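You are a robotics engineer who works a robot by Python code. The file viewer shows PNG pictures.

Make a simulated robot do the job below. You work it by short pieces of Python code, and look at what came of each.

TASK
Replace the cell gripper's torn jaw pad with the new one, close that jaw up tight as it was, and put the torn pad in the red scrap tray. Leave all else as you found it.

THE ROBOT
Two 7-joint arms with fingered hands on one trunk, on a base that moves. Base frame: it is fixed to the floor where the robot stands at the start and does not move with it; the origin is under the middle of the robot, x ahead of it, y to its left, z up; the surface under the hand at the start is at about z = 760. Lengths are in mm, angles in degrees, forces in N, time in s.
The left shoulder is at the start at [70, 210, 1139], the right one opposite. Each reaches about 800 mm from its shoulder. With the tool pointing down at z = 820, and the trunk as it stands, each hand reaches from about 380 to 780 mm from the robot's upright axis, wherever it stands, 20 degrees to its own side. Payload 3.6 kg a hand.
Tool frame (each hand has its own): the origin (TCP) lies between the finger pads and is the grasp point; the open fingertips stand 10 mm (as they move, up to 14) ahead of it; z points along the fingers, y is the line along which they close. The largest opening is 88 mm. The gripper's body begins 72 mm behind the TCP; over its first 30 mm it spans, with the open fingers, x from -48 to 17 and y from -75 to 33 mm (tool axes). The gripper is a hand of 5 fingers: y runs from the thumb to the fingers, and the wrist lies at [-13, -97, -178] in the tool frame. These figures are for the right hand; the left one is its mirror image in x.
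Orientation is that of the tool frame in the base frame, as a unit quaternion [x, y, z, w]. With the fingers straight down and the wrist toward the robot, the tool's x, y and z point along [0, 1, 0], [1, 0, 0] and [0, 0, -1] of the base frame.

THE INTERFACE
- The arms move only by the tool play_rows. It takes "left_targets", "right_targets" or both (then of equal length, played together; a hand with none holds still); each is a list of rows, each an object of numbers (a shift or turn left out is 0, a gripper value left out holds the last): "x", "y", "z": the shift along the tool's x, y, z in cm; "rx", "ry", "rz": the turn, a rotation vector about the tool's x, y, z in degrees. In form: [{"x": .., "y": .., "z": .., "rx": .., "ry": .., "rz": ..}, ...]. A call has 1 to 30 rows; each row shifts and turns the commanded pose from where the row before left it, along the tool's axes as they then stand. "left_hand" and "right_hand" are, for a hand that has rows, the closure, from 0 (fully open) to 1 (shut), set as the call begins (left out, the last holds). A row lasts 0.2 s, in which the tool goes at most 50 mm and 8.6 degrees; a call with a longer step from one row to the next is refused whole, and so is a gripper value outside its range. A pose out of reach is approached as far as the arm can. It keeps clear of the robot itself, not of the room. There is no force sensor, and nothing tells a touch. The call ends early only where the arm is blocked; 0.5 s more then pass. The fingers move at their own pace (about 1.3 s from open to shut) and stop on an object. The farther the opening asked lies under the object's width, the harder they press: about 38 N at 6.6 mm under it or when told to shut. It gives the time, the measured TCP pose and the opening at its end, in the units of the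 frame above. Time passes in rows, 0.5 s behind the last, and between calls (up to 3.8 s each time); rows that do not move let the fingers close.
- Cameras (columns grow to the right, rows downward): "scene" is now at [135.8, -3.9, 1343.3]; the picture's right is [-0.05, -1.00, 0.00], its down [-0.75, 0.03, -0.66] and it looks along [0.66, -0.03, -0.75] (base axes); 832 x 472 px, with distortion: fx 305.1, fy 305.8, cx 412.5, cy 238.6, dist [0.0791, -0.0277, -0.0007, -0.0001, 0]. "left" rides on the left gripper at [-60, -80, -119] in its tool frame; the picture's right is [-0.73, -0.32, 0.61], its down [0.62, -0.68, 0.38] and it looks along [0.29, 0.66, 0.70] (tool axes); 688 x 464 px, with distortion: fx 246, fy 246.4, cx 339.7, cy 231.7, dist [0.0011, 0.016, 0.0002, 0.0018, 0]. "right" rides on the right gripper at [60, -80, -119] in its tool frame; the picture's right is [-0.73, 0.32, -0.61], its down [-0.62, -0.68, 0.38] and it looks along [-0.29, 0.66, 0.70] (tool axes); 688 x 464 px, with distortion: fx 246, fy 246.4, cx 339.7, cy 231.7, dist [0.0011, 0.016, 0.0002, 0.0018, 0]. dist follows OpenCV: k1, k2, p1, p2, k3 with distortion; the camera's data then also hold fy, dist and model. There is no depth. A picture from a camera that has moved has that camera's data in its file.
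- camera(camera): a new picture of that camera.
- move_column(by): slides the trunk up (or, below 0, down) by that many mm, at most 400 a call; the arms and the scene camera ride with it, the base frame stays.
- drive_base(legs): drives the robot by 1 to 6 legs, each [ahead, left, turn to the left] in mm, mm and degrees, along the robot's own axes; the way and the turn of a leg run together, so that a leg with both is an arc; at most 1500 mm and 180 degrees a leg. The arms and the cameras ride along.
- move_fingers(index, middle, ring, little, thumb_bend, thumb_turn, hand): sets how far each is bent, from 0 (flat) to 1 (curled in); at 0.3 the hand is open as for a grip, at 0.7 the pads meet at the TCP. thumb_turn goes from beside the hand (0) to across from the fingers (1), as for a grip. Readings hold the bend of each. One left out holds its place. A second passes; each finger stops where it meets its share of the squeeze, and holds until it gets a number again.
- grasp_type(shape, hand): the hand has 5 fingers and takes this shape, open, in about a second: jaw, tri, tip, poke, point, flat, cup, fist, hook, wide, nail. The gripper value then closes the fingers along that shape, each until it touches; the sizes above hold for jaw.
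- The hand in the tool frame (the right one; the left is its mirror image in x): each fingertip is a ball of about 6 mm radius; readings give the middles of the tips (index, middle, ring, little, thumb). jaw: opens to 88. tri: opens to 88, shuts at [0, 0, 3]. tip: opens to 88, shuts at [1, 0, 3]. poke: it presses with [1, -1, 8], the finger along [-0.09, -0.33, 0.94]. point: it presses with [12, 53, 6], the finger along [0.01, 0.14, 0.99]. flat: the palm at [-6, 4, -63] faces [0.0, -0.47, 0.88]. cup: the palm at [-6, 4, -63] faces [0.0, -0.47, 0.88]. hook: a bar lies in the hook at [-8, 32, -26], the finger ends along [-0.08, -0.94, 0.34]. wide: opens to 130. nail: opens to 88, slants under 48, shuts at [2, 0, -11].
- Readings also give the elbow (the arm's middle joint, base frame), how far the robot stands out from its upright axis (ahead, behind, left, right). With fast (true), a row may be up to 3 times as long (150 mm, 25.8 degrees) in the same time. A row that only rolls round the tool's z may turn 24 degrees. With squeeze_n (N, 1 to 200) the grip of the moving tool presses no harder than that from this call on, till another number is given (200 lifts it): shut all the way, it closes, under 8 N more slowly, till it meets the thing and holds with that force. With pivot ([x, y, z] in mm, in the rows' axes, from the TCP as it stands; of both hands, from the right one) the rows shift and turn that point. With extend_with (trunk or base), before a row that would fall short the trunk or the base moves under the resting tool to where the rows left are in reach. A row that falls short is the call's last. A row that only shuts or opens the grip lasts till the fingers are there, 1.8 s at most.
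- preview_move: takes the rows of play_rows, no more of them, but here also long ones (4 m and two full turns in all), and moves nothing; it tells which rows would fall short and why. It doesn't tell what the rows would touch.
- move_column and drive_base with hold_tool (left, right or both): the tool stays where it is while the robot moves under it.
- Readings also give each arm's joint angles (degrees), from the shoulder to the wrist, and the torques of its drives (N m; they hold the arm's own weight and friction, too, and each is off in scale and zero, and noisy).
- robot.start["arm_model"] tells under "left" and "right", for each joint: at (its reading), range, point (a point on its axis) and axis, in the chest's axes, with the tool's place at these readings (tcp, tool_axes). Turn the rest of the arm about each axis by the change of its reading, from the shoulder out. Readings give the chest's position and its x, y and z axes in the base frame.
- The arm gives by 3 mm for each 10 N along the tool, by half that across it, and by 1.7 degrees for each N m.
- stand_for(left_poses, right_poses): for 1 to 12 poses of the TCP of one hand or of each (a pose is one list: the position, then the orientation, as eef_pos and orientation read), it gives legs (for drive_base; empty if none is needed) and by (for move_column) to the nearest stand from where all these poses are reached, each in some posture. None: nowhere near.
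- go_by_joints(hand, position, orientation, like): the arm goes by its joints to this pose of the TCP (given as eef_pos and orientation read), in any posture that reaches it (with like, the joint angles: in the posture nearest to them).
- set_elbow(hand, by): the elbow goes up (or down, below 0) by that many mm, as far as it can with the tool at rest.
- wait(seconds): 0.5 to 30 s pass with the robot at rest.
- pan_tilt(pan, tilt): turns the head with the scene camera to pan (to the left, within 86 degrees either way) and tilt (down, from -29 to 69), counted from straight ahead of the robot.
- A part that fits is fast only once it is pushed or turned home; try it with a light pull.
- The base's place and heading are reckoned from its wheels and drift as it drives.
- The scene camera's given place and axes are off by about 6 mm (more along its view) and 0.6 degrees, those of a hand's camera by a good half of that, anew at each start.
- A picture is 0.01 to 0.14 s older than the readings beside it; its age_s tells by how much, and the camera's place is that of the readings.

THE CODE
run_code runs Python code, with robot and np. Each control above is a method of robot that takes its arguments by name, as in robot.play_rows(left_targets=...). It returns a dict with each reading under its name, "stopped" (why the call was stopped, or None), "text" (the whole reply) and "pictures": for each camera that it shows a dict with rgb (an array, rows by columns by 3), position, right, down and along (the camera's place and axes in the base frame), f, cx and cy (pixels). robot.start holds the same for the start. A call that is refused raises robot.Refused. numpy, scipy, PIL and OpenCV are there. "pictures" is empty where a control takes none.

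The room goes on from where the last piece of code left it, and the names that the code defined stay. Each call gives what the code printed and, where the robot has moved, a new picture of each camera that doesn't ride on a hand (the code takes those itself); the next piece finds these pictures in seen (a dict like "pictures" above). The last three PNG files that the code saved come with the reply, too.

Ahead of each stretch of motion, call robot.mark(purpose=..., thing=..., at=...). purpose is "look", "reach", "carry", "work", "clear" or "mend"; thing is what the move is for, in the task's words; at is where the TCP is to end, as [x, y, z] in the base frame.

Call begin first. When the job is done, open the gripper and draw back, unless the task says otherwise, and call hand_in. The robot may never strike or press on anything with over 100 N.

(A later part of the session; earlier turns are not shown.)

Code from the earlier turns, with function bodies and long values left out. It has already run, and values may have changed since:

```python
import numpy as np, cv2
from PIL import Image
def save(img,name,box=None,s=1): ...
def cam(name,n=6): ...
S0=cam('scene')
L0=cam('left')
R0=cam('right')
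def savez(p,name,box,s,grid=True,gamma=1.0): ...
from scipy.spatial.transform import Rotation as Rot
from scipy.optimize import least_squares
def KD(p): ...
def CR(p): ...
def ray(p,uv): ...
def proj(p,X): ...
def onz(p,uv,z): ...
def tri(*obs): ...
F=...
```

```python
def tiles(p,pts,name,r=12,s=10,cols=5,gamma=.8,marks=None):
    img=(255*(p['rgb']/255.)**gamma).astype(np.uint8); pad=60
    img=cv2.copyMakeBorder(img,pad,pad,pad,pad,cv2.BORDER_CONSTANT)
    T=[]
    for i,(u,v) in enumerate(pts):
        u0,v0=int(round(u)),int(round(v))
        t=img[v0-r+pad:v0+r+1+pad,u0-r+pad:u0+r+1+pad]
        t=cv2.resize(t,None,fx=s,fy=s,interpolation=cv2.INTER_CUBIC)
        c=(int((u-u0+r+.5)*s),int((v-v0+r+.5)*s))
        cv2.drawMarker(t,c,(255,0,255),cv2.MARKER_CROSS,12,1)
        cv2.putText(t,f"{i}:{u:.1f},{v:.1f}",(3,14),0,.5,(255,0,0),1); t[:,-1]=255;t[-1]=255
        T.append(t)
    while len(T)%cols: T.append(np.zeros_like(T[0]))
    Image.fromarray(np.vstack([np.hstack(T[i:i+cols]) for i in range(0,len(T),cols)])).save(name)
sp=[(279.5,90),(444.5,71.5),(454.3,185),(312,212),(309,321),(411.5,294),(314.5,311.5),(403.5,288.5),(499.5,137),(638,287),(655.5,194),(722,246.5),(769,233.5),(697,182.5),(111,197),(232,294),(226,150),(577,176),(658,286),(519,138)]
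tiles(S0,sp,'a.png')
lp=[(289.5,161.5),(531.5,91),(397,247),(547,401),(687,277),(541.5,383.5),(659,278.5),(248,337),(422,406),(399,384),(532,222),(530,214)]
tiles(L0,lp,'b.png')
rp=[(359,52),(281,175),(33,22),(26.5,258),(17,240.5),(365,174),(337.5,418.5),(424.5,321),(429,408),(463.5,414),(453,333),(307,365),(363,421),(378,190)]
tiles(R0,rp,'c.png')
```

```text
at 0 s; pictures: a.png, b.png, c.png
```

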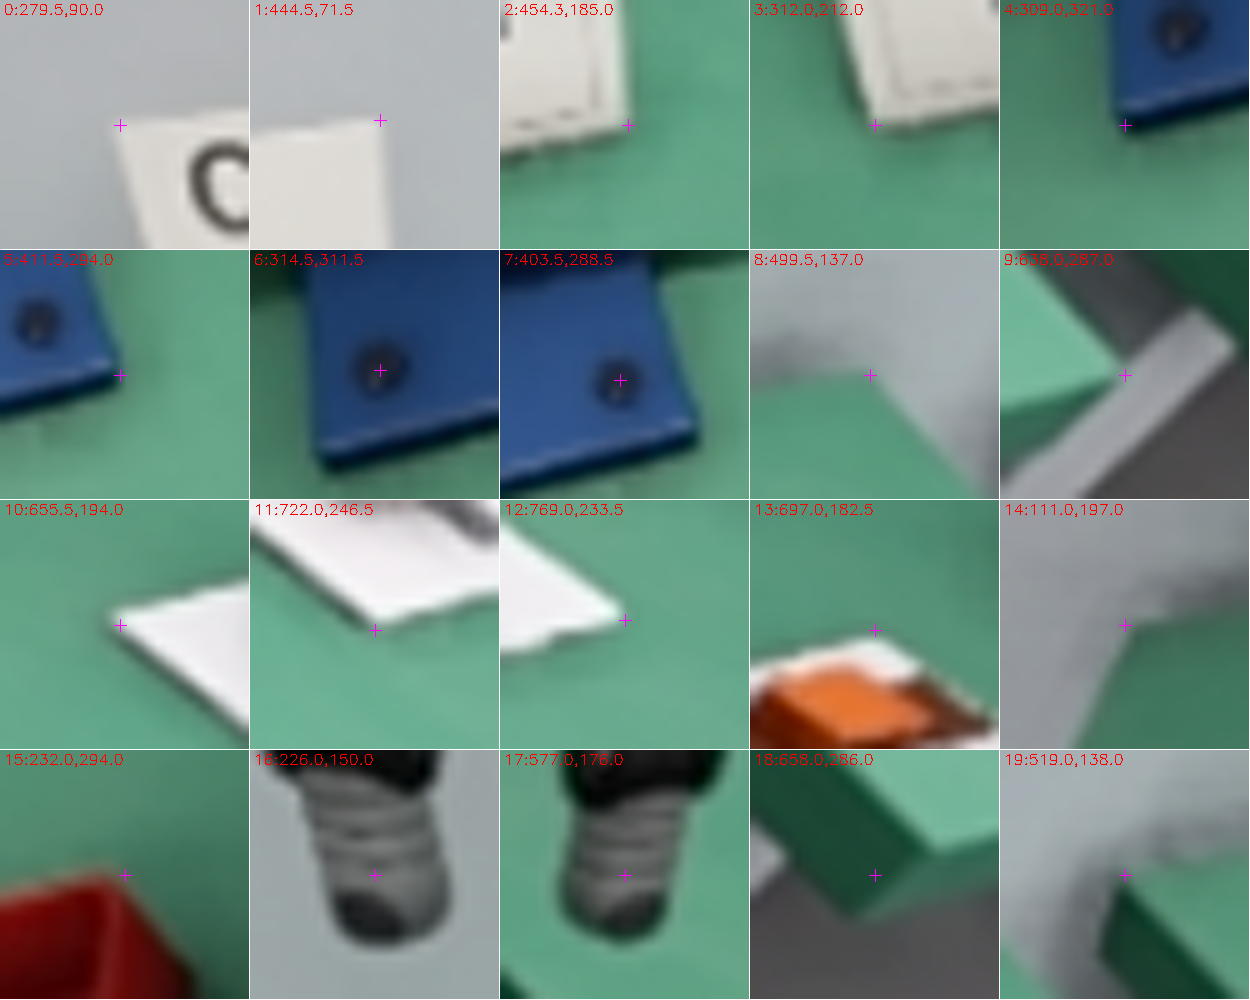

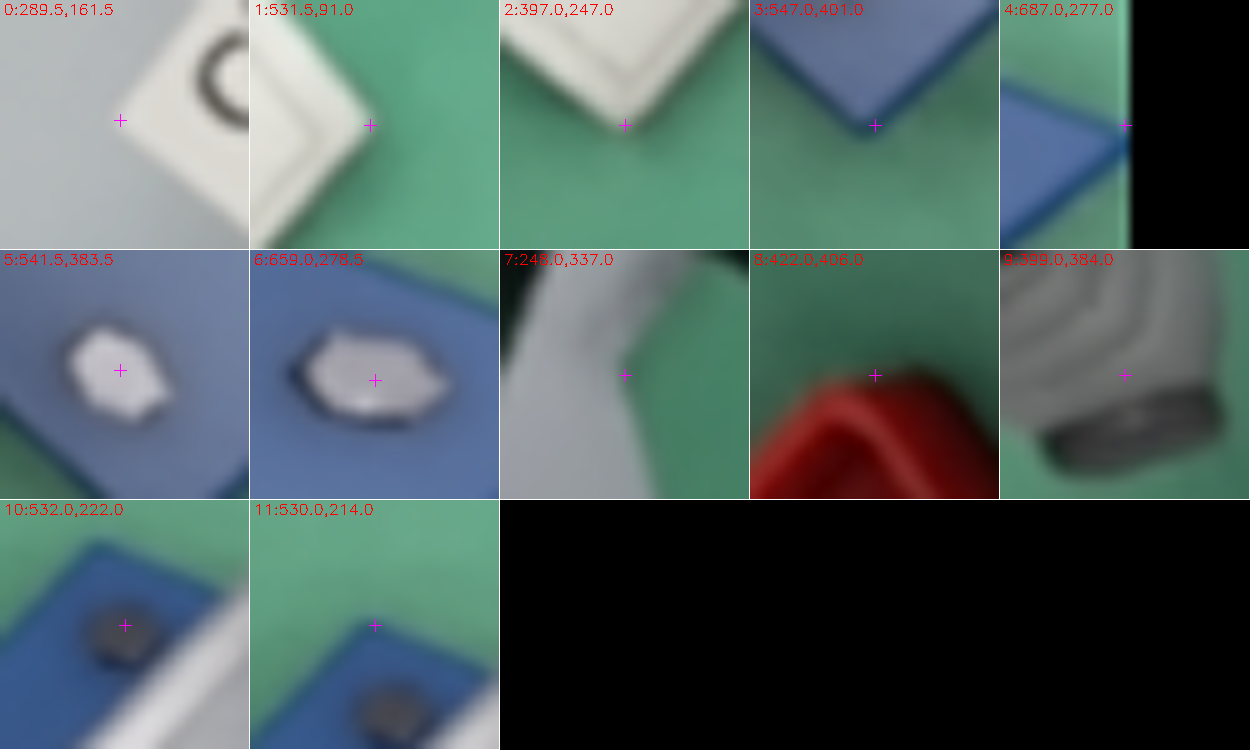

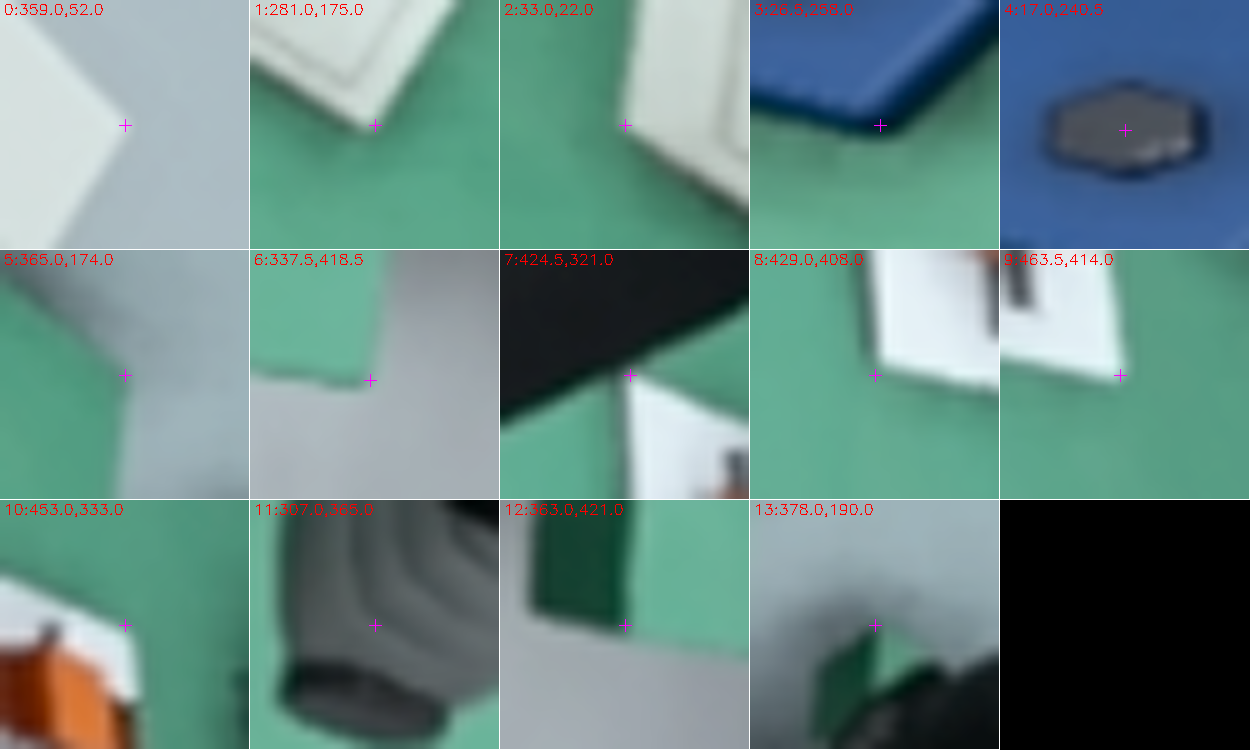

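```python
S0['cam']='scene';L0['cam']='left';R0['cam']='right'
F.update({
'gTL':[(S0,(279.3,89.7)),(L0,(289.2,161.5))],
'gTR':[(S0,(445,71.3)),(R0,(359.2,52))],
'gBR':[(S0,(454.4,185.3)),(L0,(531.8,91)),(R0,(280.8,175.8))],
'gBL':[(S0,(311.8,212.3)),(L0,(397,248)),(R0,(32.5,22.2))],
'bolt nl':[(S0,(314.4,311.1)),(L0,(541.3,383.8))],
'bolt nr':[(S0,(403.2,288.4)),(L0,(659,277.9)),(R0,(17,240.6))],
'tab fr':[(S0,(499.7,136.7)),(R0,(365.5,174))],
'tab nr':[(S0,(637.7,287)),(R0,(337.5,419.3))],
'tab fl':[(S0,(111.8,197)),(L0,(247.5,337))],
'c2 a':[(S0,(654.3,193.2)),(R0,(424.2,320.5))],
'c2 b':[(S0,(722,246.3)),(R0,(429.2,407))],
'c2 c':[(S0,(769.3,233.7)),(R0,(464,414.8))],
'c2 d':[(S0,(697,183)),(R0,(454,333.3))],
't2 nl':[(S0,(663.5,283.7)),(R0,(363.3,422))],
't2 fl':[(S0,(518.8,138)),(R0,(378.7,190))],
})
OFF={k:np.zeros(6) for k in ('scene','left','right')}
def adj(p,off=None):
    o=(off or OFF)[p['cam']]; q=dict(p); C=CR(p)
    q['position']=np.array(p['position'])+C.T@o[:3]
    C2=Rot.from_rotvec(np.radians(o[3:])).as_matrix().T@C
    q['right'],q['down'],q['along']=C2; return q
def fproj(p,X):
    X=np.atleast_2d(X); Xc=(X-p['position'])@np.array([p['right'],p['down'],p['along']]).T
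    x=Xc[:,0]/Xc[:,2];y=Xc[:,1]/Xc[:,2];k1,k2,p1,p2,k3=p['dist'];r2=x*x+y*y;f=1+k1*r2+k2*r2*r2
    return np.stack([p['f']*(x*f+2*p1*x*y+p2*(r2+2*x*x))+p['cx'],p['fy']*(y*f+p1*(r2+2*y*y)+2*p2*x*y)+p['cy']],1)
names=list(F); X0=np.array([tri(*F[k])[0] for k in names])
flat=['tab fr','tab nr','tab fl','card nl','card nr','card fl']
def res(x):
    off={k:x[6*i:6*i+6] for i,k in enumerate(OFF)}; X=x[18:].reshape(-1,3); r=[]
    A={id(p):adj(p,off) for p in (S0,L0,R0)}
    for k,Xk in zip(names,X):
        for p,uv in F[k]: r+=list((fproj(A[id(p)],Xk)[0]-uv)/.5)
    r+=list(off['scene']/[3.5,3.5,6,.4,.4,.4])+list(off['left']/[2,2,3,.25,.25,.25])+list(off['right']/[2,2,3,.25,.25,.25])
    D=dict(zip(names,X))
    def same(ks,s):
        z=np.array([D[k][2] for k in ks]); return list((z-z.mean())/s)
    r+=same(flat,1.5)+same(['near hole','cap near-right','cap near-left','cap far-left','cap far-right','Lhole','Lcap nl'],.4)+same(['beam nr','beam fr','beam nl'],.7)+same(['bolt nl','bolt nr'],.5)+same(['gBR','gBL'],1)+same(['gTR','gTL'],1)
    return np.array(r)
sol=least_squares(res,np.r_[np.zeros(18),X0.ravel()],loss='soft_l1')
for i,k in enumerate(OFF): OFF[k]=sol.x[6*i:6*i+6]; print(k,OFF[k])
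PT=dict(zip(names,sol.x[18:].reshape(-1,3)))
for k in names: print(k,PT[k],[ (fproj(adj(p),PT[k])[0]-uv).round(1).tolist() for p,uv in F[k]])
```

```text
scene [ 3.37 -5.8  -7.3   0.1  -0.12 -0.48]
left [-0.75 -1.29  5.03  0.05 -0.09  0.04]
right [-4.05  2.03 -2.24 -0.09  0.15 -0.21]
near hole [545.99  -8.67 977.73] [[0.1, 0.0], [-0.1, -0.2], [-0.1, 0.1]]
cap near-right [543.6  -29.55 977.73] [[0.1, -0.0], [-0.0, -0.0]]
cap near-left [533.1    9.28 977.77] [[0.1, -0.0], [-0.0, 0.1]]
cap far-left [590.39  23.33 977.83] [[0.1, 0.8], [-0.1, -0.1]]
cap far-right [600.71 -15.33 977.69] [[0.1, -0.1], [0.1, 0.1]]
knob top [ 565.85   -3.16 1000.07] [[-0.2, -0.4], [0.0, -0.0], [-0.0, 0.1]]
pad top near-left [543.21  22.   967.35] [[0.2, -0.2], [-0.0, 0.1]]
pad top far-left [575.13  29.97 968.82] [[-0.1, 0.1], [0.0, -0.1]]
carr near right [539.72 -42.36 880.28] [[0.5, 0.5], [-0.2, -1.1], [-0.4, 0.2]]
carr near left [525.6   13.92 879.55] [[-0.3, -0.0], [0.1, 0.1], [0.1, -0.0]]
jaw base near right [539.54 -23.82 883.57] [[-0.1, -0.1], [-0.0, 0.1]]
jaw base near left [531.69   7.82 883.03] [[0.1, 0.0], [0.2, 0.7], [0.2, -0.5]]
jaw top near right [540.26 -23.18 968.71] [[-0.0, -0.0], [-0.0, 0.0]]
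beam nr [542.09 -66.76 854.32] [[-0.0, -0.2], [-0.0, 0.1]]
beam fr [620.11 -46.89 854.37] [[-0.0, 0.0], [0.0, 0.0]]
beam nl [459.05 256.64 854.39] [[0.2, 0.0], [-0.1, 0.1]]
Lhole [490.94 208.12 977.7 ] [[-0.2, -0.2], [0.1, -0.0]]
Lcap nl [478.41 224.57 977.79] [[-0.2, 0.2], [0.0, -0.1]]
card nl [ 490.4  -142.59  771.69] [[0.3, 0.0], [-0.1, -0.2]]
card nr [ 509.77 -219.09  772.09] [[-0.1, 0.1], [0.1, 0.0]]
card fl [ 566.5  -122.75  772.31] [[-0.1, 0.3], [0.1, -0.0]]
new top nl [ 518.62 -167.23  853.31] [[-0.0, -0.0], [0.0, 0.0]]
new top nr [ 523.07 -178.46  850.86] [[-0.2, -0.1], [0.1, 0.2]]
new top fl [ 550.7  -158.54  852.88] [[0.0, 0.0], [-0.0, -0.0]]
new top fr [ 554.15 -169.7   851.09] [[0.3, 0.2], [-0.1, -0.2]]
new plate far [ 560.81 -171.77  851.58] [[-0.1, -0.0], [0.0, 0.1]]
new plate near [ 518.98 -183.1   849.78] [[-0.2, -0.1], [0.0, 0.1]]
gTL [ 895.4   275.88 1030.34] [[-0.1, -0.1], [0.1, -0.0]]
gTR [ 998.03 -125.95 1030.46] [[-0.1, 0.2], [0.2, -0.0]]
gBR [ 856.64 -163.01  771.11] [[0.2, -0.0], [-0.0, -0.1], [-0.2, -0.0]]
gBL [753.98 241.46 771.22] [[-0.0, -0.3], [-0.2, -0.1], [-0.2, 0.3]]
bolt nl [449.12 179.05 782.14] [[-0.0, -0.2], [0.0, 0.1]]
bolt nr [495.37  -3.3  782.23] [[0.2, -0.1], [-0.0, 0.3], [0.1, -0.0]]
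tab fr [1116.59 -355.21  771.88] [[-0.0, -0.0], [-0.0, 0.0]]
tab nr [ 492.32 -513.34  771.37] [[0.1, -0.4], [-0.2, 0.1]]
tab fl [825.27 781.96 771.95] [[-0.1, 0.0], [0.1, -0.1]]
c2 a [ 814.51 -737.31  753.55] [[-0.1, 0.1], [0.2, 0.0]]
c2 b [ 611.32 -786.97  754.1 ] [[-0.2, 0.2], [0.3, 0.0]]
c2 c [ 647.18 -929.69  755.56] [[0.0, -0.0], [-0.1, 0.0]]
c2 d [ 849.51 -877.41  757.73] [[0.0, -0.0], [-0.1, 0.0]]
t2 nl [ 513.32 -594.7   747.66] [[0.2, -0.1], [-0.2, -0.1]]
t2 fl [1141.97 -435.9   748.6 ] [[0.1, 0.2], [0.0, -0.2]]
at 0 s; pictures: none, as the robot has not moved
```

```python
AM=robot.start['arm_model']
def fk(side,q,full=False):
    m=AM[side]; R=np.eye(3); t=np.zeros(3); pts=[]
    for i in range(7):
        a=np.array(m['axis'][i]);a=a/np.linalg.norm(a);p=np.array(m['point'][i])
        pts.append(R@p+t)
        Ri=Rot.from_rotvec(a*np.radians(q[i]-m['at'][i])).as_matrix()
        t=t+R@(p-Ri@p); R=R@Ri
    P=R@np.array(m['tcp'])+t; O=R@np.array(m['tool_axes']).T
    return (P,O,pts) if full else (P,O)
def Ryaw(psi):
    c,s=np.cos(np.radians(psi)),np.sin(np.radians(psi))
    return np.array([[-s,c,0],[c,s,0],[0,0,-1.]]).T   # columns x,y,z; y points at heading psi
CH=np.array([1.8,0.2,1139.3])
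def ik(side,P,O,q0,dz=0,ch=None):
    rg=np.array(AM[side]['range']); c=(CH if ch is None else ch)+[0,0,dz]
    def r(q):
        p,o=fk(side,q); return np.r_[p+c-P,300*Rot.from_matrix(o@O.T).as_rotvec(),0.002*(q-q0)]
    s=least_squares(r,np.clip(q0,rg[:,0]+1.1,rg[:,1]-1.1),bounds=(rg[:,0]+1,rg[:,1]-1),max_nfev=60)
    return s.x,np.linalg.norm(s.fun[:6])
import time;t0=time.time()
for side in ('right','left'):
  for dz in (0,130,250):
    out=[]
    for sg in (1,-1):
        q=np.array(AM[side]['at'])
        ok=[]
        for psi in range(0,sg*300,sg*15):
            q,e=ik(side,np.array([566,-3,990.]),Ryaw(psi),q,dz)
            if e>2:
                if ok: break
            else: ok.append((psi,q.round()))
        out.append(ok[-1] if ok else None)
    print(side,dz,out)
print(time.time()-t0)
```

```text
right 0 [(45, array([ 109.,   25., -112.,   92.,  -87.,   42., -156.])), (-60, array([ 123.,  -12., -137.,   70.,  -68.,   80.,  -56.]))]
right 130 [(45, array([ 102.,   19., -127.,   89., -101.,   24., -143.])), (-75, array([ 104.,  -19., -146.,   55.,  -66.,   80.,  -44.]))]
right 250 [(45, array([  83.,   16., -124.,   76., -116.,   20., -140.])), (-75, array([  78.,  -21., -143.,   32.,  -82.,   80.,  -46.]))]
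left 0 [(60, array([ 123.,  -13., -138.,   69.,  113.,  -80.,  123.])), (-120, array([ 105.,    5., -122.,   46.,  160.,  -80.,  -93.]))]
left 130 [(75, array([ 103.,  -20., -146.,   54.,  114.,  -80.,  136.])), (-120, array([  84.,    5., -103.,   40.,  135.,  -77.,  -95.]))]
left 250 [(60, array([  79.,  -13., -126.,   48.,   73.,  -80.,  131.])), (-105, array([  70.,    3., -102.,   31.,  131.,  -63.,  -93.]))]
19.9955050945282
at 0 s; pictures: none, as the robot has not moved
```

```python
def rotm(a,t):
    K=np.array([[0,-a[2],a[1]],[a[2],0,-a[0]],[-a[1],a[0],0]]);return np.eye(3)+np.sin(t)*K+(1-np.cos(t))*K@K
ARM={s:dict(a=np.array(AM[s]['axis'])/np.linalg.norm(AM[s]['axis'],axis=1)[:,None],p=np.array(AM[s]['point']),at=np.array(AM[s]['at']),rg=np.array(AM[s]['range']),tcp=np.array(AM[s]['tcp']),O=np.array(AM[s]['tool_axes']).T) for s in AM}
def fkJ(side,q):
    m=ARM[side];R=np.eye(3);t=np.zeros(3);A=[];Pp=[]
    for i in range(7):
        A.append(R@m['a'][i]);Pp.append(R@m['p'][i]+t)
        Ri=rotm(m['a'][i],np.radians(q[i]-m['at'][i]));t=t+R@(m['p'][i]-Ri@m['p'][i]);R=R@Ri
    P=R@m['tcp']+t;A=np.array(A);Pp=np.array(Pp)
    return P,R@m['O'],np.vstack([np.cross(A,P-Pp).T,300*A.T]),Pp
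def ik2(side,P,O,q0,dz=0,it=40,mar=2):
    rg=ARM[side]['rg'];q=np.array(q0,float);c=CH+[0,0,dz]
    for k in range(it):
        p,o,J,_=fkJ(side,q);E=O@o.T
        e=np.r_[P-c-p,300*cv2.Rodrigues(E)[0].ravel()]
        if np.linalg.norm(e)<.3:break
        free=np.ones(7,bool)
        for _ in range(3):
            Jf=J*free;dq=np.degrees(Jf.T@np.linalg.solve(Jf@Jf.T+100*np.eye(6),e))
            bad=((q<=rg[:,0]+mar+1e-6)&(dq<0))|((q>=rg[:,1]-mar-1e-6)&(dq>0))
            if not bad.any():break
            free&=~bad
        dq*=min(1,15/max(abs(dq).max(),1e-9));q=np.clip(q+dq,rg[:,0]+mar,rg[:,1]-mar)
    return q,np.linalg.norm(e)
t0=time.time()
qR=ARM['right']['at'];qRf=qR+[0,0,0,0,180,-2*qR[5],180];qL=ARM['left']['at']
print(fkJ('right',qRf)[0],fkJ('right',qR)[0])
for side,q00 in (('right',qR),('right',qRf),('left',qL)):
  for dz in (0,100,180,260):
    out=[]
    for sg in (1,-1):
        q=q00.copy();ok=[]
        for psi in range(0,sg*300,sg*5):
            q,e=ik2(side,np.array([566,-3,990.]),Ryaw(psi),q,dz)
            if e>2:
                if ok: break
            else: ok.append((psi,q.round()))
        out.append(ok[-1] if ok else None)
    print(side,dz,out)
print(time.time()-t0)
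```

```text
[ 509.54 -238.96  -43.49] [ 509.6 -239.1  -43.5]
right 0 [(50, array([  94.,   28.,  -91.,   90.,  -95.,   55., -165.])), (-65, array([ 124.,  -16., -143.,   67.,  -59.,   79.,  -56.]))]
right 100 [(50, array([  89.,   27., -102.,   89., -101.,   42., -162.])), (-70, array([ 109.,  -17., -143.,   61.,  -68.,   79.,  -46.]))]
right 180 [(55, array([  92.,   20., -122.,   82.,  -90.,   22., -170.])), (-70, array([  95.,  -17., -141.,   54.,  -79.,   79.,  -43.]))]
right 260 [(50, array([  83.,   14., -127.,   73., -103.,   15., -155.])), (-70, array([  77.,  -19., -137.,   36.,  -92.,   79.,  -47.]))]
right 0 [(120, array([ 106.,    6., -124.,   47.,  162.,  -79.,  -94.])), (-65, array([ 124.,  -16., -143.,   67.,  121.,  -79.,  124.]))]
right 100 [(125, array([  92.,    3., -120.,   39.,  153.,  -79., -103.])), (-70, array([ 109.,  -17., -143.,   61.,  112.,  -79.,  134.]))]
right 180 [(125, array([  82.,   -4., -131.,   24.,  162.,  -79., -112.])), (-70, array([  95.,  -17., -141.,   54.,  101.,  -79.,  137.]))]
right 260 [(110, array([  67.,   -6.,  -93.,   11.,  124.,  -73., -105.])), (-70, array([  77.,  -19., -137.,   36.,   88.,  -79.,  133.]))]
left 0 [(65, array([ 124.,  -18., -144.,   65.,  123.,  -79.,  123.])), (-120, array([ 106.,    5., -124.,   47.,  162.,  -79.,  -94.]))]
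left 100 [(70, array([ 109.,  -19., -144.,   60.,  113.,  -79.,  133.])), (-125, array([  92.,    1., -122.,   38.,  155.,  -79., -103.]))]
left 180 [(70, array([  94.,  -18., -142.,   52.,  102.,  -79.,  136.])), (-120, array([ 76.,   1., -94.,  30., 124., -79., -99.]))]
left 260 [(70, array([  76.,  -21., -138.,   33.,   90.,  -79.,  132.])), (-105, array([ 67.,   1., -95.,  27., 124., -65., -94.]))]
1.666496992111206
at 0 s; pictures: none, as the robot has not moved
```

```python
Sa,La,Ra=adj(S0),adj(L0),adj(R0)
for uv in [(133,318),(233,295),(229,349),(112,381)]: print('tray rim',onz(Sa,uv,805))
print('tray corner',tri((Sa,(230,295)),(La,(419,408))))
for uv in [(326,242.5),(368.5,234.5),(371,245.5),(327.5,253)]: print('box',onz(Sa,uv,875))
TH=14.3
U=np.array([np.cos(np.radians(TH)),np.sin(np.radians(TH)),0]);V=np.array([-U[1],U[0],0]);Z=np.array([0,0,1.])
poses=[('knob set',[425,60,783],0),('knob set',[425,60,783],-30),('pad',[559,27,958],TH),('pad up',[559,27,1060],TH),('pad up',[559,27,1060],TH-90),('new',[540,-168,842],TH),('new up',[540,-168,1060],TH),('new',[540,-168,842],TH-90),('new up',[540,-168,1060],TH-90),('tray',[420,400,850],TH),('tray',[420,400,850],45)]
for dz in (0,60,120):
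    print('dz',dz)
    for n,P,psi in poses:
        q,e=ik2('left',np.array(P,float),Ryaw(psi),qL,dz,it=80); print('  ',n,psi,q.round(),round(e,1),(fkJ('left',q)[3][3]+CH+[0,0,dz]).round())
    for n,P,psi in [('cap',[566,-3,976],TH+90),('cap',[566,-3,1090],TH+90),('wait',[560,-380,1090],TH+60)]:
        q,e=ik2('right',np.array(P,float),Ryaw(psi),qRf,dz,it=80); print('  R',n,psi,q.round(),round(e,1))
```

```text
tray rim [438.53 501.93 805.  ]
tray rim [479.85 338.68 805.  ]
tray rim [369.43 306.78 805.  ]
tray rim [326.14 473.27 805.  ]
tray corner (array([480.9, 344.7, 803.9]), [0.4, 0.4])
box [552.18 152.53 875.  ]
box [571.47  67.2  875.  ]
box [540.93  60.38 875.  ]
box [524.4  145.48 875.  ]
dz 0
   knob set 0 [  81.   29. -118.  121.   28.  -78.  111.] 0.1 [ 343.  338. 1083.]
   knob set -30 [  79.   39. -115.  121.   25.  -54.   78.] 0.1 [ 316.  385. 1080.]
   pad 14.3 [ 103.   19. -107.   97.   63.  -79.   98.] 0.0 [ 362.  283. 1199.]
   pad up 14.3 [ 118.   18. -108.   94.   79.  -79.   91.] 0.1 [ 338.  278. 1274.]
   pad up -75.7 [ 99.  29. -86.  80. 112. -66. -26.] 0.0 [ 348.  332. 1187.]
   new 14.3 [  86.  -20. -111.   57.   60.  -75.  102.] 0.1 [ 347.   82. 1110.]
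   new up 14.3 [ 119.  -19. -111.   59.   92.  -79.   91.] 0.1 [ 320.   85. 1266.]
   new -75.7 [ 80.  -3. -98.  58.  98. -43. -20.] 0.0 [ 368.  166. 1082.]
   new up -75.7 [ 99.  -2. -85.  60. 105. -63. -15.] 0.2 [ 370.  171. 1192.]
   tray 14.3 [  96.   93. -119.  125.   41.  -51.   66.] 0.1 [  80.  518. 1127.]
   tray 45 [ 100.   83. -124.  126.   37.  -74.  102.] 0.2 [ 131.  512. 1134.]
  R cap 104.3 [ 88.  17. -83.  60. 117. -77. -63.] 0.1
  R cap 104.3 [ 110.   13. -105.   53.  146.  -79.  -68.] 0.1
  R wait 74.3 [ 130.   47. -145.   56.  162.  -79.  -84.] 13.5
dz 60
   knob set 0 [  73.   27. -120.  113.   20.  -74.  112.] 0.0 [ 337.  328. 1103.]
   knob set -30 [  71.   37. -117.  113.   17.  -50.   82.] 0.0 [ 313.  372. 1104.]
   pad 14.3 [  96.   18. -109.   96.   56.  -77.  101.] 0.0 [ 368.  279. 1221.]
   pad up 14.3 [ 109.   19. -107.   97.   70.  -79.   96.] 0.0 [ 354.  282. 1292.]
   pad up -75.7 [ 94.  30. -90.  83. 109. -59. -27.] 0.0 [ 349.  338. 1221.]
   new 14.3 [  73.  -21. -107.   48.   46.  -74.   98.] 0.1 [ 331.   75. 1112.]
   new up 14.3 [ 110.  -18. -109.   62.   81.  -79.   96.] 0.1 [ 338.   89. 1286.]
   new -75.7 [  74.   -6. -101.   49.  100.  -38.  -28.] 0.0 [ 357.  149. 1110.]
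   new up -75.7 [ 94.  -1. -89.  63. 102. -57. -14.] 0.0 [ 374.  177. 1222.]
   tray 14.3 [  89.   87. -124.  119.   28.  -43.   79.] 0.0 [ 110.  516. 1182.]
   tray 45 [  88.   78. -124.  120.   30.  -68.  111.] 0.0 [ 156.  506. 1181.]
  R cap 104.3 [ 82.  17. -85.  60. 116. -72. -67.] 0.3
  R cap 104.3 [ 96.  16. -87.  59. 125. -79. -63.] 0.0
  R wait 74.3 [ 116.   54. -124.   58.  145.  -79.  -80.] 0.2
dz 120
   knob set 0 [  65.   25. -121.  103.   14.  -69.  113.] 0.1 [ 325.  315. 1125.]
   knob set -30 [  64.   33. -117.  103.    9.  -45.   85.] 0.1 [ 306.  356. 1128.]
   pad 14.3 [  89.   16. -111.   92.   49.  -73.  104.] 0.0 [ 370.  272. 1244.]
   pad up 14.3 [ 100.   19. -107.   97.   61.  -79.   99.] 0.0 [ 365.  283. 1306.]
   pad up -75.7 [ 89.  30. -93.  83. 107. -53. -29.] 0.0 [ 349.  339. 1255.]
   new 14.3 [ 55. -21. -85.  40.  17. -72.  89.] 12.3 [ 296.   74. 1103.]
   new up 14.3 [ 101.  -18. -109.   63.   72.  -78.  100.] 0.1 [ 349.   90. 1303.]
   new -75.7 [  65.  -13. -100.   33.  106.  -37.  -42.] 0.3 [ 334.  116. 1134.]
   new up -75.7 [ 89.  -1. -93.  63.  99. -51. -15.] 0.0 [ 375.  178. 1252.]
   tray 14.3 [  80.   79. -126.  111.   15.  -38.   95.] 0.0 [ 146.  507. 1228.]
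   tray 45 [  80.   71. -126.  112.   23.  -63.  120.] 0.0 [ 186.  493. 1222.]
  R cap 104.3 [ 77.  15. -87.  56. 115. -68. -72.] 0.0
  R cap 104.3 [ 87.  17. -83.  61. 117. -77. -64.] 0.1
  R wait 74.3 [ 94.  58. -96.  60. 129. -79. -76.] 0.1
at 0 s; pictures: none, as the robot has not moved
```

```python
def pose_of(r,side): return np.array(r[side+'_eef_pos'],float),Rot.from_quat(r[side+'_orientation']).as_matrix()
CMD={s:(pose_of(robot.start,s)[0],Ryaw(0)) for s in ('left','right')}
LAST=dict(robot.start)
def yaw_of(R): return np.degrees(np.arctan2(R[1,1],R[0,1]))
def rows_from(p0,R0,seq):
    rows=[]
    for p,R in seq:
        d=R0.T@(p-p0)/10; r=np.degrees(Rot.from_matrix(R0.T@R).as_rotvec())
        row={k:float(round(v,5)) for k,v in zip(('x','y','z','rx','ry','rz'),np.r_[d,r]) if abs(v)>1e-5}
        rows.append(row or {'x':0.0}); p0,R0=p,R
    return rows
def path(side,wps,v=40,w=8,smooth=0,start=None,n=None,ease=True):
    """waypoints (P,R) -> poses per row; corners rounded over `smooth` rows"""
    p0,R0=start or CMD[side]; Ps=[p0]+[np.array(a,float) for a,b in wps]; Rs=[R0]+[b for a,b in wps]
    T=[0]
    for i in range(len(wps)):
        a=np.degrees(Rot.from_matrix(Rs[i].T@Rs[i+1]).magnitude())
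        T.append(T[-1]+max(np.linalg.norm(Ps[i+1]-Ps[i])/v,a/w,1e-6))
    T=np.array(T); tt=np.linspace(0,T[-1],600)
    from scipy.spatial.transform import Slerp
    PP=np.stack([np.interp(tt,T,[p[k] for p in Ps]) for k in range(3)],1)
    Q=Slerp(T,Rot.from_matrix(np.array(Rs)))(np.clip(tt,0,T[-1])).as_quat()
    for i in range(1,len(Q)):
        if Q[i]@Q[i-1]<0: Q[i]*=-1
    if smooth and len(wps)>1:
        h=max(1,min(250,int(smooth/2/T[-1]*600)))
        def sm(A):
            B=np.vstack([2*A[0]-A[h:0:-1],A,2*A[-1]-A[-2:-h-2:-1]]); k=np.ones(2*h+1)/(2*h+1)
            return np.stack([np.convolve(B[:,j],k,'valid') for j in range(A.shape[1])],1)
        PP=sm(PP);Q=sm(Q)
    N=n or int(np.ceil(T[-1]+(1 if ease and T[-1]>1.5 else 0)-1e-6))
    wt=np.ones(max(N,1))
    if ease and N>=3: wt[0]=wt[-1]=.5
    s=np.cumsum(wt)/wt.sum()
    out=[]
    for x in s:
        f=x*599;i=min(int(f),598);a=f-i
        out.append((PP[i]*(1-a)+PP[i+1]*a,Rot.from_quat(Q[i]*(1-a)+Q[i+1]*a).as_matrix()))
    out[-1]=(Ps[-1],Rs[-1])
    return out
def show(r,sides=('left','right')):
    if r.get('stopped'): print('STOPPED',r['stopped'])
    for s in sides:
        if s+'_eef_pos' not in r: continue
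        p,R=pose_of(r,s); e=np.degrees(Rot.from_matrix(R@CMD[s][1].T).as_rotvec())
        print(s,'t',r['clock'],'pos',p,'yaw %.1f'%yaw_of(R),'err',p-CMD[s][0],'rot',e,'w',r[s+'_grip_width'])
        print('   q',r[s+'_joint angles'],'tq',r[s+'_joint torques'])
def play(L=None,R=None,quiet=False,**kw):
    global LAST
    seqs={s:list(q) for s,q in (('left',L),('right',R)) if q}
    N=max(len(q) for q in seqs.values())
    for q in seqs.values(): q+= [q[-1]]*(N-len(q))
    for i in range(0,N,30):
        a={s+'_targets':rows_from(*CMD[s],q[i:i+30]) for s,q in seqs.items()}
        r=robot.play_rows(**a,**kw); LAST=r
        for s,q in seqs.items(): CMD[s]=q[i:i+30][-1]
        if r['stopped']: print(r['text']); break
    if not quiet: show(r,list(seqs))
    return r
def hold(side,n=1): return [CMD[side]]*n
def prev(side,seq):
    r=robot.preview_move(**{side+'_targets':rows_from(*CMD[side],seq)}); print(r['text'])
K=np.array([566.2,-3.1,0])
seq=[(K+[0,0,1050],Ryaw(-55)),(K+[0,0,1050],Ryaw(-112)),(K+[0,0,995],Ryaw(-112))]+[(K+[0,0,995],Ryaw(a)) for a in range(-100,75,10)]
prev('left',seq)
```

```text
every row is in reach
left fingertips at the last pose, as now bent (base frame): [[585.0, 42.0, 994.0], [573.0, 48.0, 993.0], [559.0, 52.0, 996.0], [547.0, 55.0, 1012.0], [547.0, -49.0, 995.0]]
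at 0 s; pictures: scene
```

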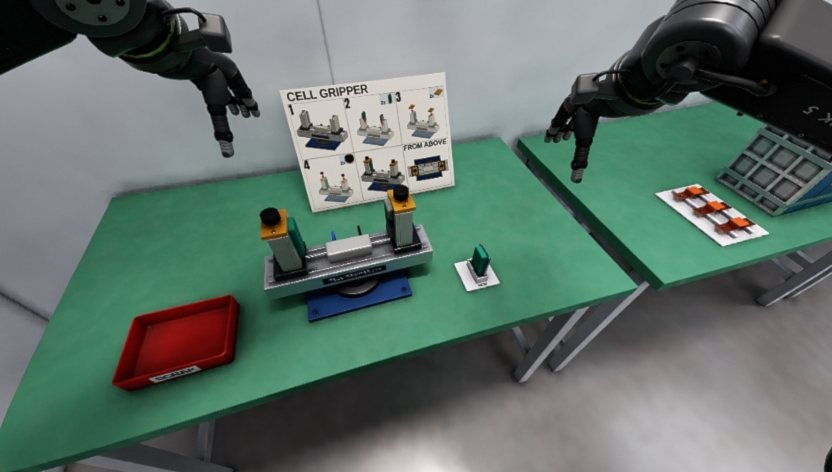

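```python
robot.mark(purpose='reach',thing="knob of the jaw with the torn pad",at=[566,-3,995])
r=robot.grasp_type(shape='tri',hand='left'); print(r['left_fingertips'],r['left_bend'])
r=play(L=path('left',[(K+[0,0,1030],Ryaw(-112))],w=8.3),left_hand=0.42)
print(r['text'])
VW={}
def snap(name,cams=('left','right','scene'),n=4):
    for c in cams:
        p=cam(c,n);p['cam']=c;VW[name+c[0].upper()]=p
    return [VW[name+c[0].upper()] for c in cams]
a,b,c=snap('v1')
savez(a,'a.png',(0,0,688,464),2);savez(b,'b.png',(0,0,344,232),3)
```

```text
[[-7.2, 49.5, 1.6], [7.2, 49.6, 3.4], [21.0, -7.0, -42.4], [30.5, -6.9, -46.6], [-0.1, -50.1, 0.5]] [0.31, 0.3, 0.92, 0.92, 0.3, 0.97]
left t 5.5 pos [ 562.2   -2.5 1031. ] yaw -112.0 err [-4.   0.6  1. ] rot [ 0.25  0.07 -0.01] w 49.9
   q [100.4, 13.5, -96.1, 55.1, 135.3, -80.8, -72.8] tq [17.29, 0.48, 5.78, -1.13, 0.49, 0.09, 0.0]
clock: 5.5
left_eef_pos: [562.2, -2.5, 1031.0]
left_orientation: [0.982, -0.191, -0.001, -0.002]
left_grip_width: 49.9
left_shape: tri
left_bend: [0.47, 0.47, 0.95, 0.96, 0.49, 1.0]
left_fingertips: [[-7.4, 31.3, 3.1], [6.8, 32.1, 2.7], [20.7, -5.9, -47.0], [29.7, -6.8, -52.0], [-0.1, -32.3, 1.7]]
left_joint angles: [100.4, 13.5, -96.1, 55.1, 135.3, -80.8, -72.8]
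left_joint torques: [17.29, 0.48, 5.78, -1.13, 0.49, 0.09, 0.0]
left_elbow: [372.5, 254.5, 1194.9]
right_eef_pos: [515.4, -240.6, 1091.8]
right_orientation: [0.707, 0.707, -0.001, -0.001]
right_grip_width: 87.5
right_shape: jaw
right_bend: [0.3, 0.3, 0.3, 0.3, 0.3, 0.97]
right_fingertips: [[5.2, 48.3, 2.4], [-8.9, 50.2, 2.9], [-23.0, 50.6, -0.2], [-36.1, 48.1, -16.4], [-0.1, -50.3, 0.7]]
right_joint angles: [109.8, 61.8, -88.6, 114.7, -103.3, 80.9, -126.1]
right_joint torques: [9.55, -2.54, 5.21, -0.16, -0.49, -0.25, 0.14]
right_elbow: [228.7, -469.3, 1201.6]
left joints allow a turn about the tool's z of: [0.0, -160.0]
trunk travel left (down, up): [-675.0, 265.0]
robot x, y, heading: [-0.9, -1.5, -0.2]
stands out: [669.0, 267.0, 323.0, 534.0]
chest position: [2.4, -1.6, 1140.6]
chest axes: [[1.0, 0.0, -0.0032], [0.0, 1.0, 0.0009], [0.0032, -0.0009, 1.0]]
head pan, tilt: [-2.6, 48.5]
at 5 s; pictures: scene, a.png, b.png
```

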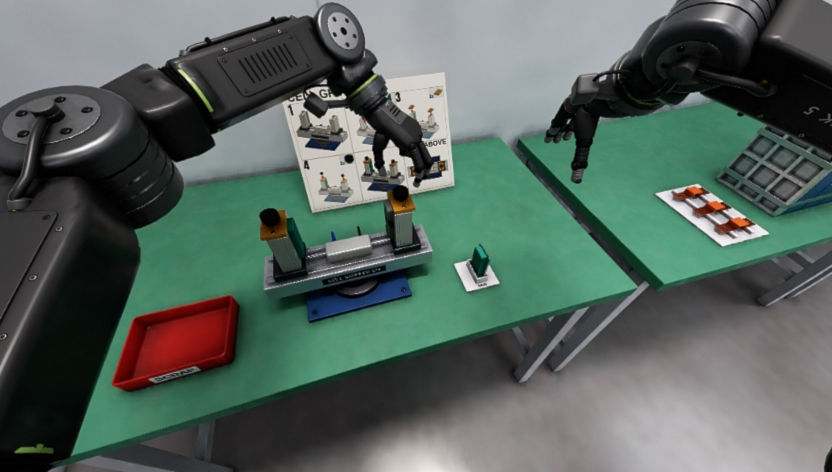

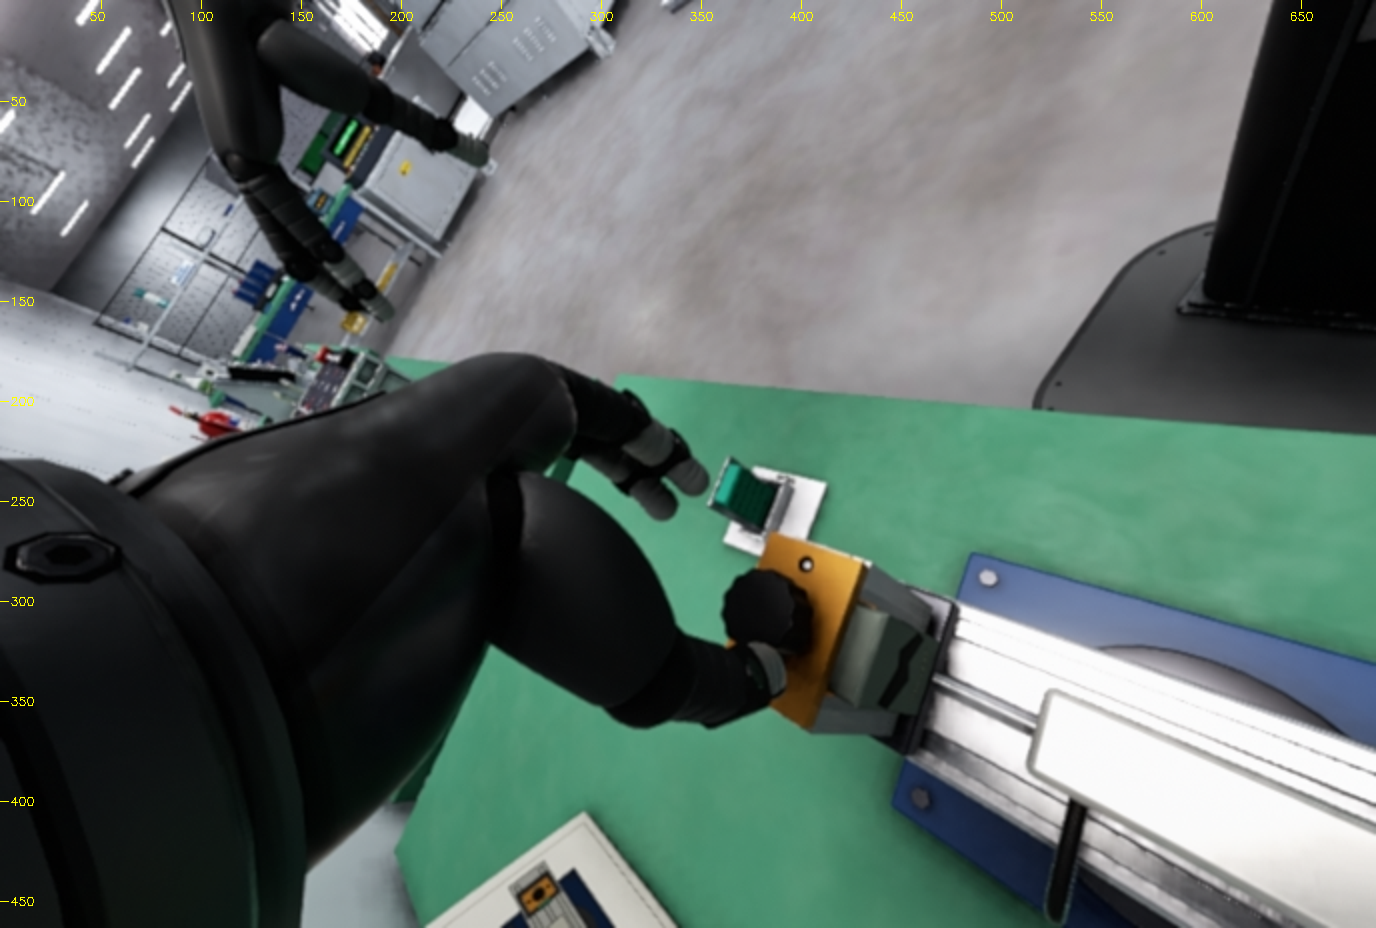

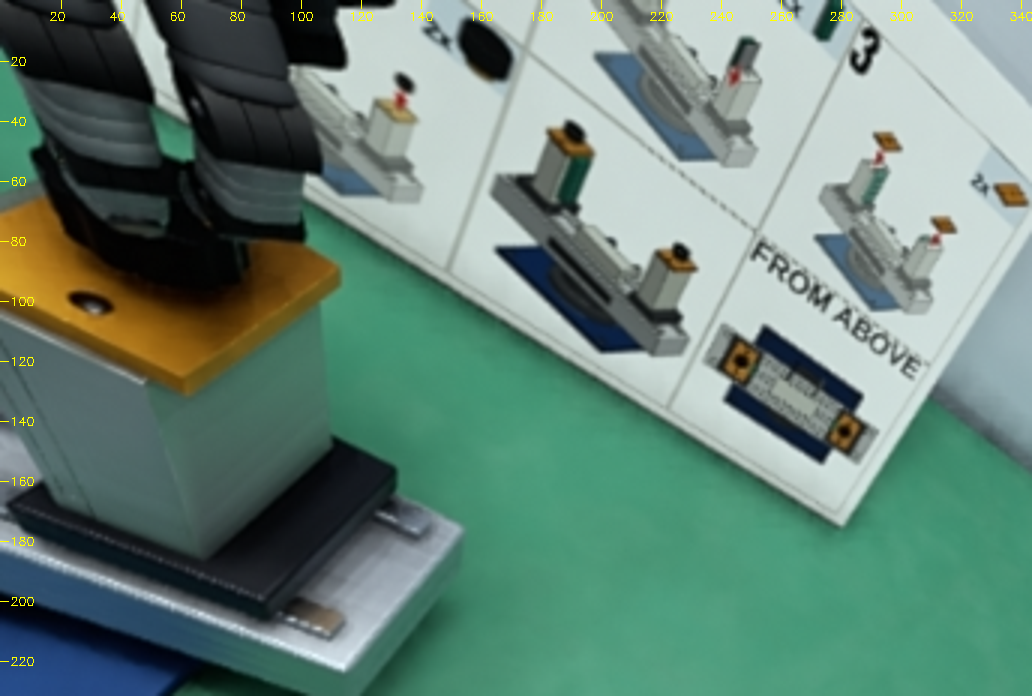

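```python
savez(VW['v1L'],'a.png',(345,220,505,385),7,gamma=.65)
A=adj(VW['v1L'])
ks=['near hole','cap near-right','cap near-left','cap far-left','pad top near-left','pad top far-left','carr near left','bolt nr','tab nr','gBR','card nl','new plate far','new plate near','new top nl','new top fl']
tiles(VW['v1L'],[fproj(A,PT[k])[0] for k in ks],'b.png')
```

```text
at 5 s; pictures: a.png, b.png
```

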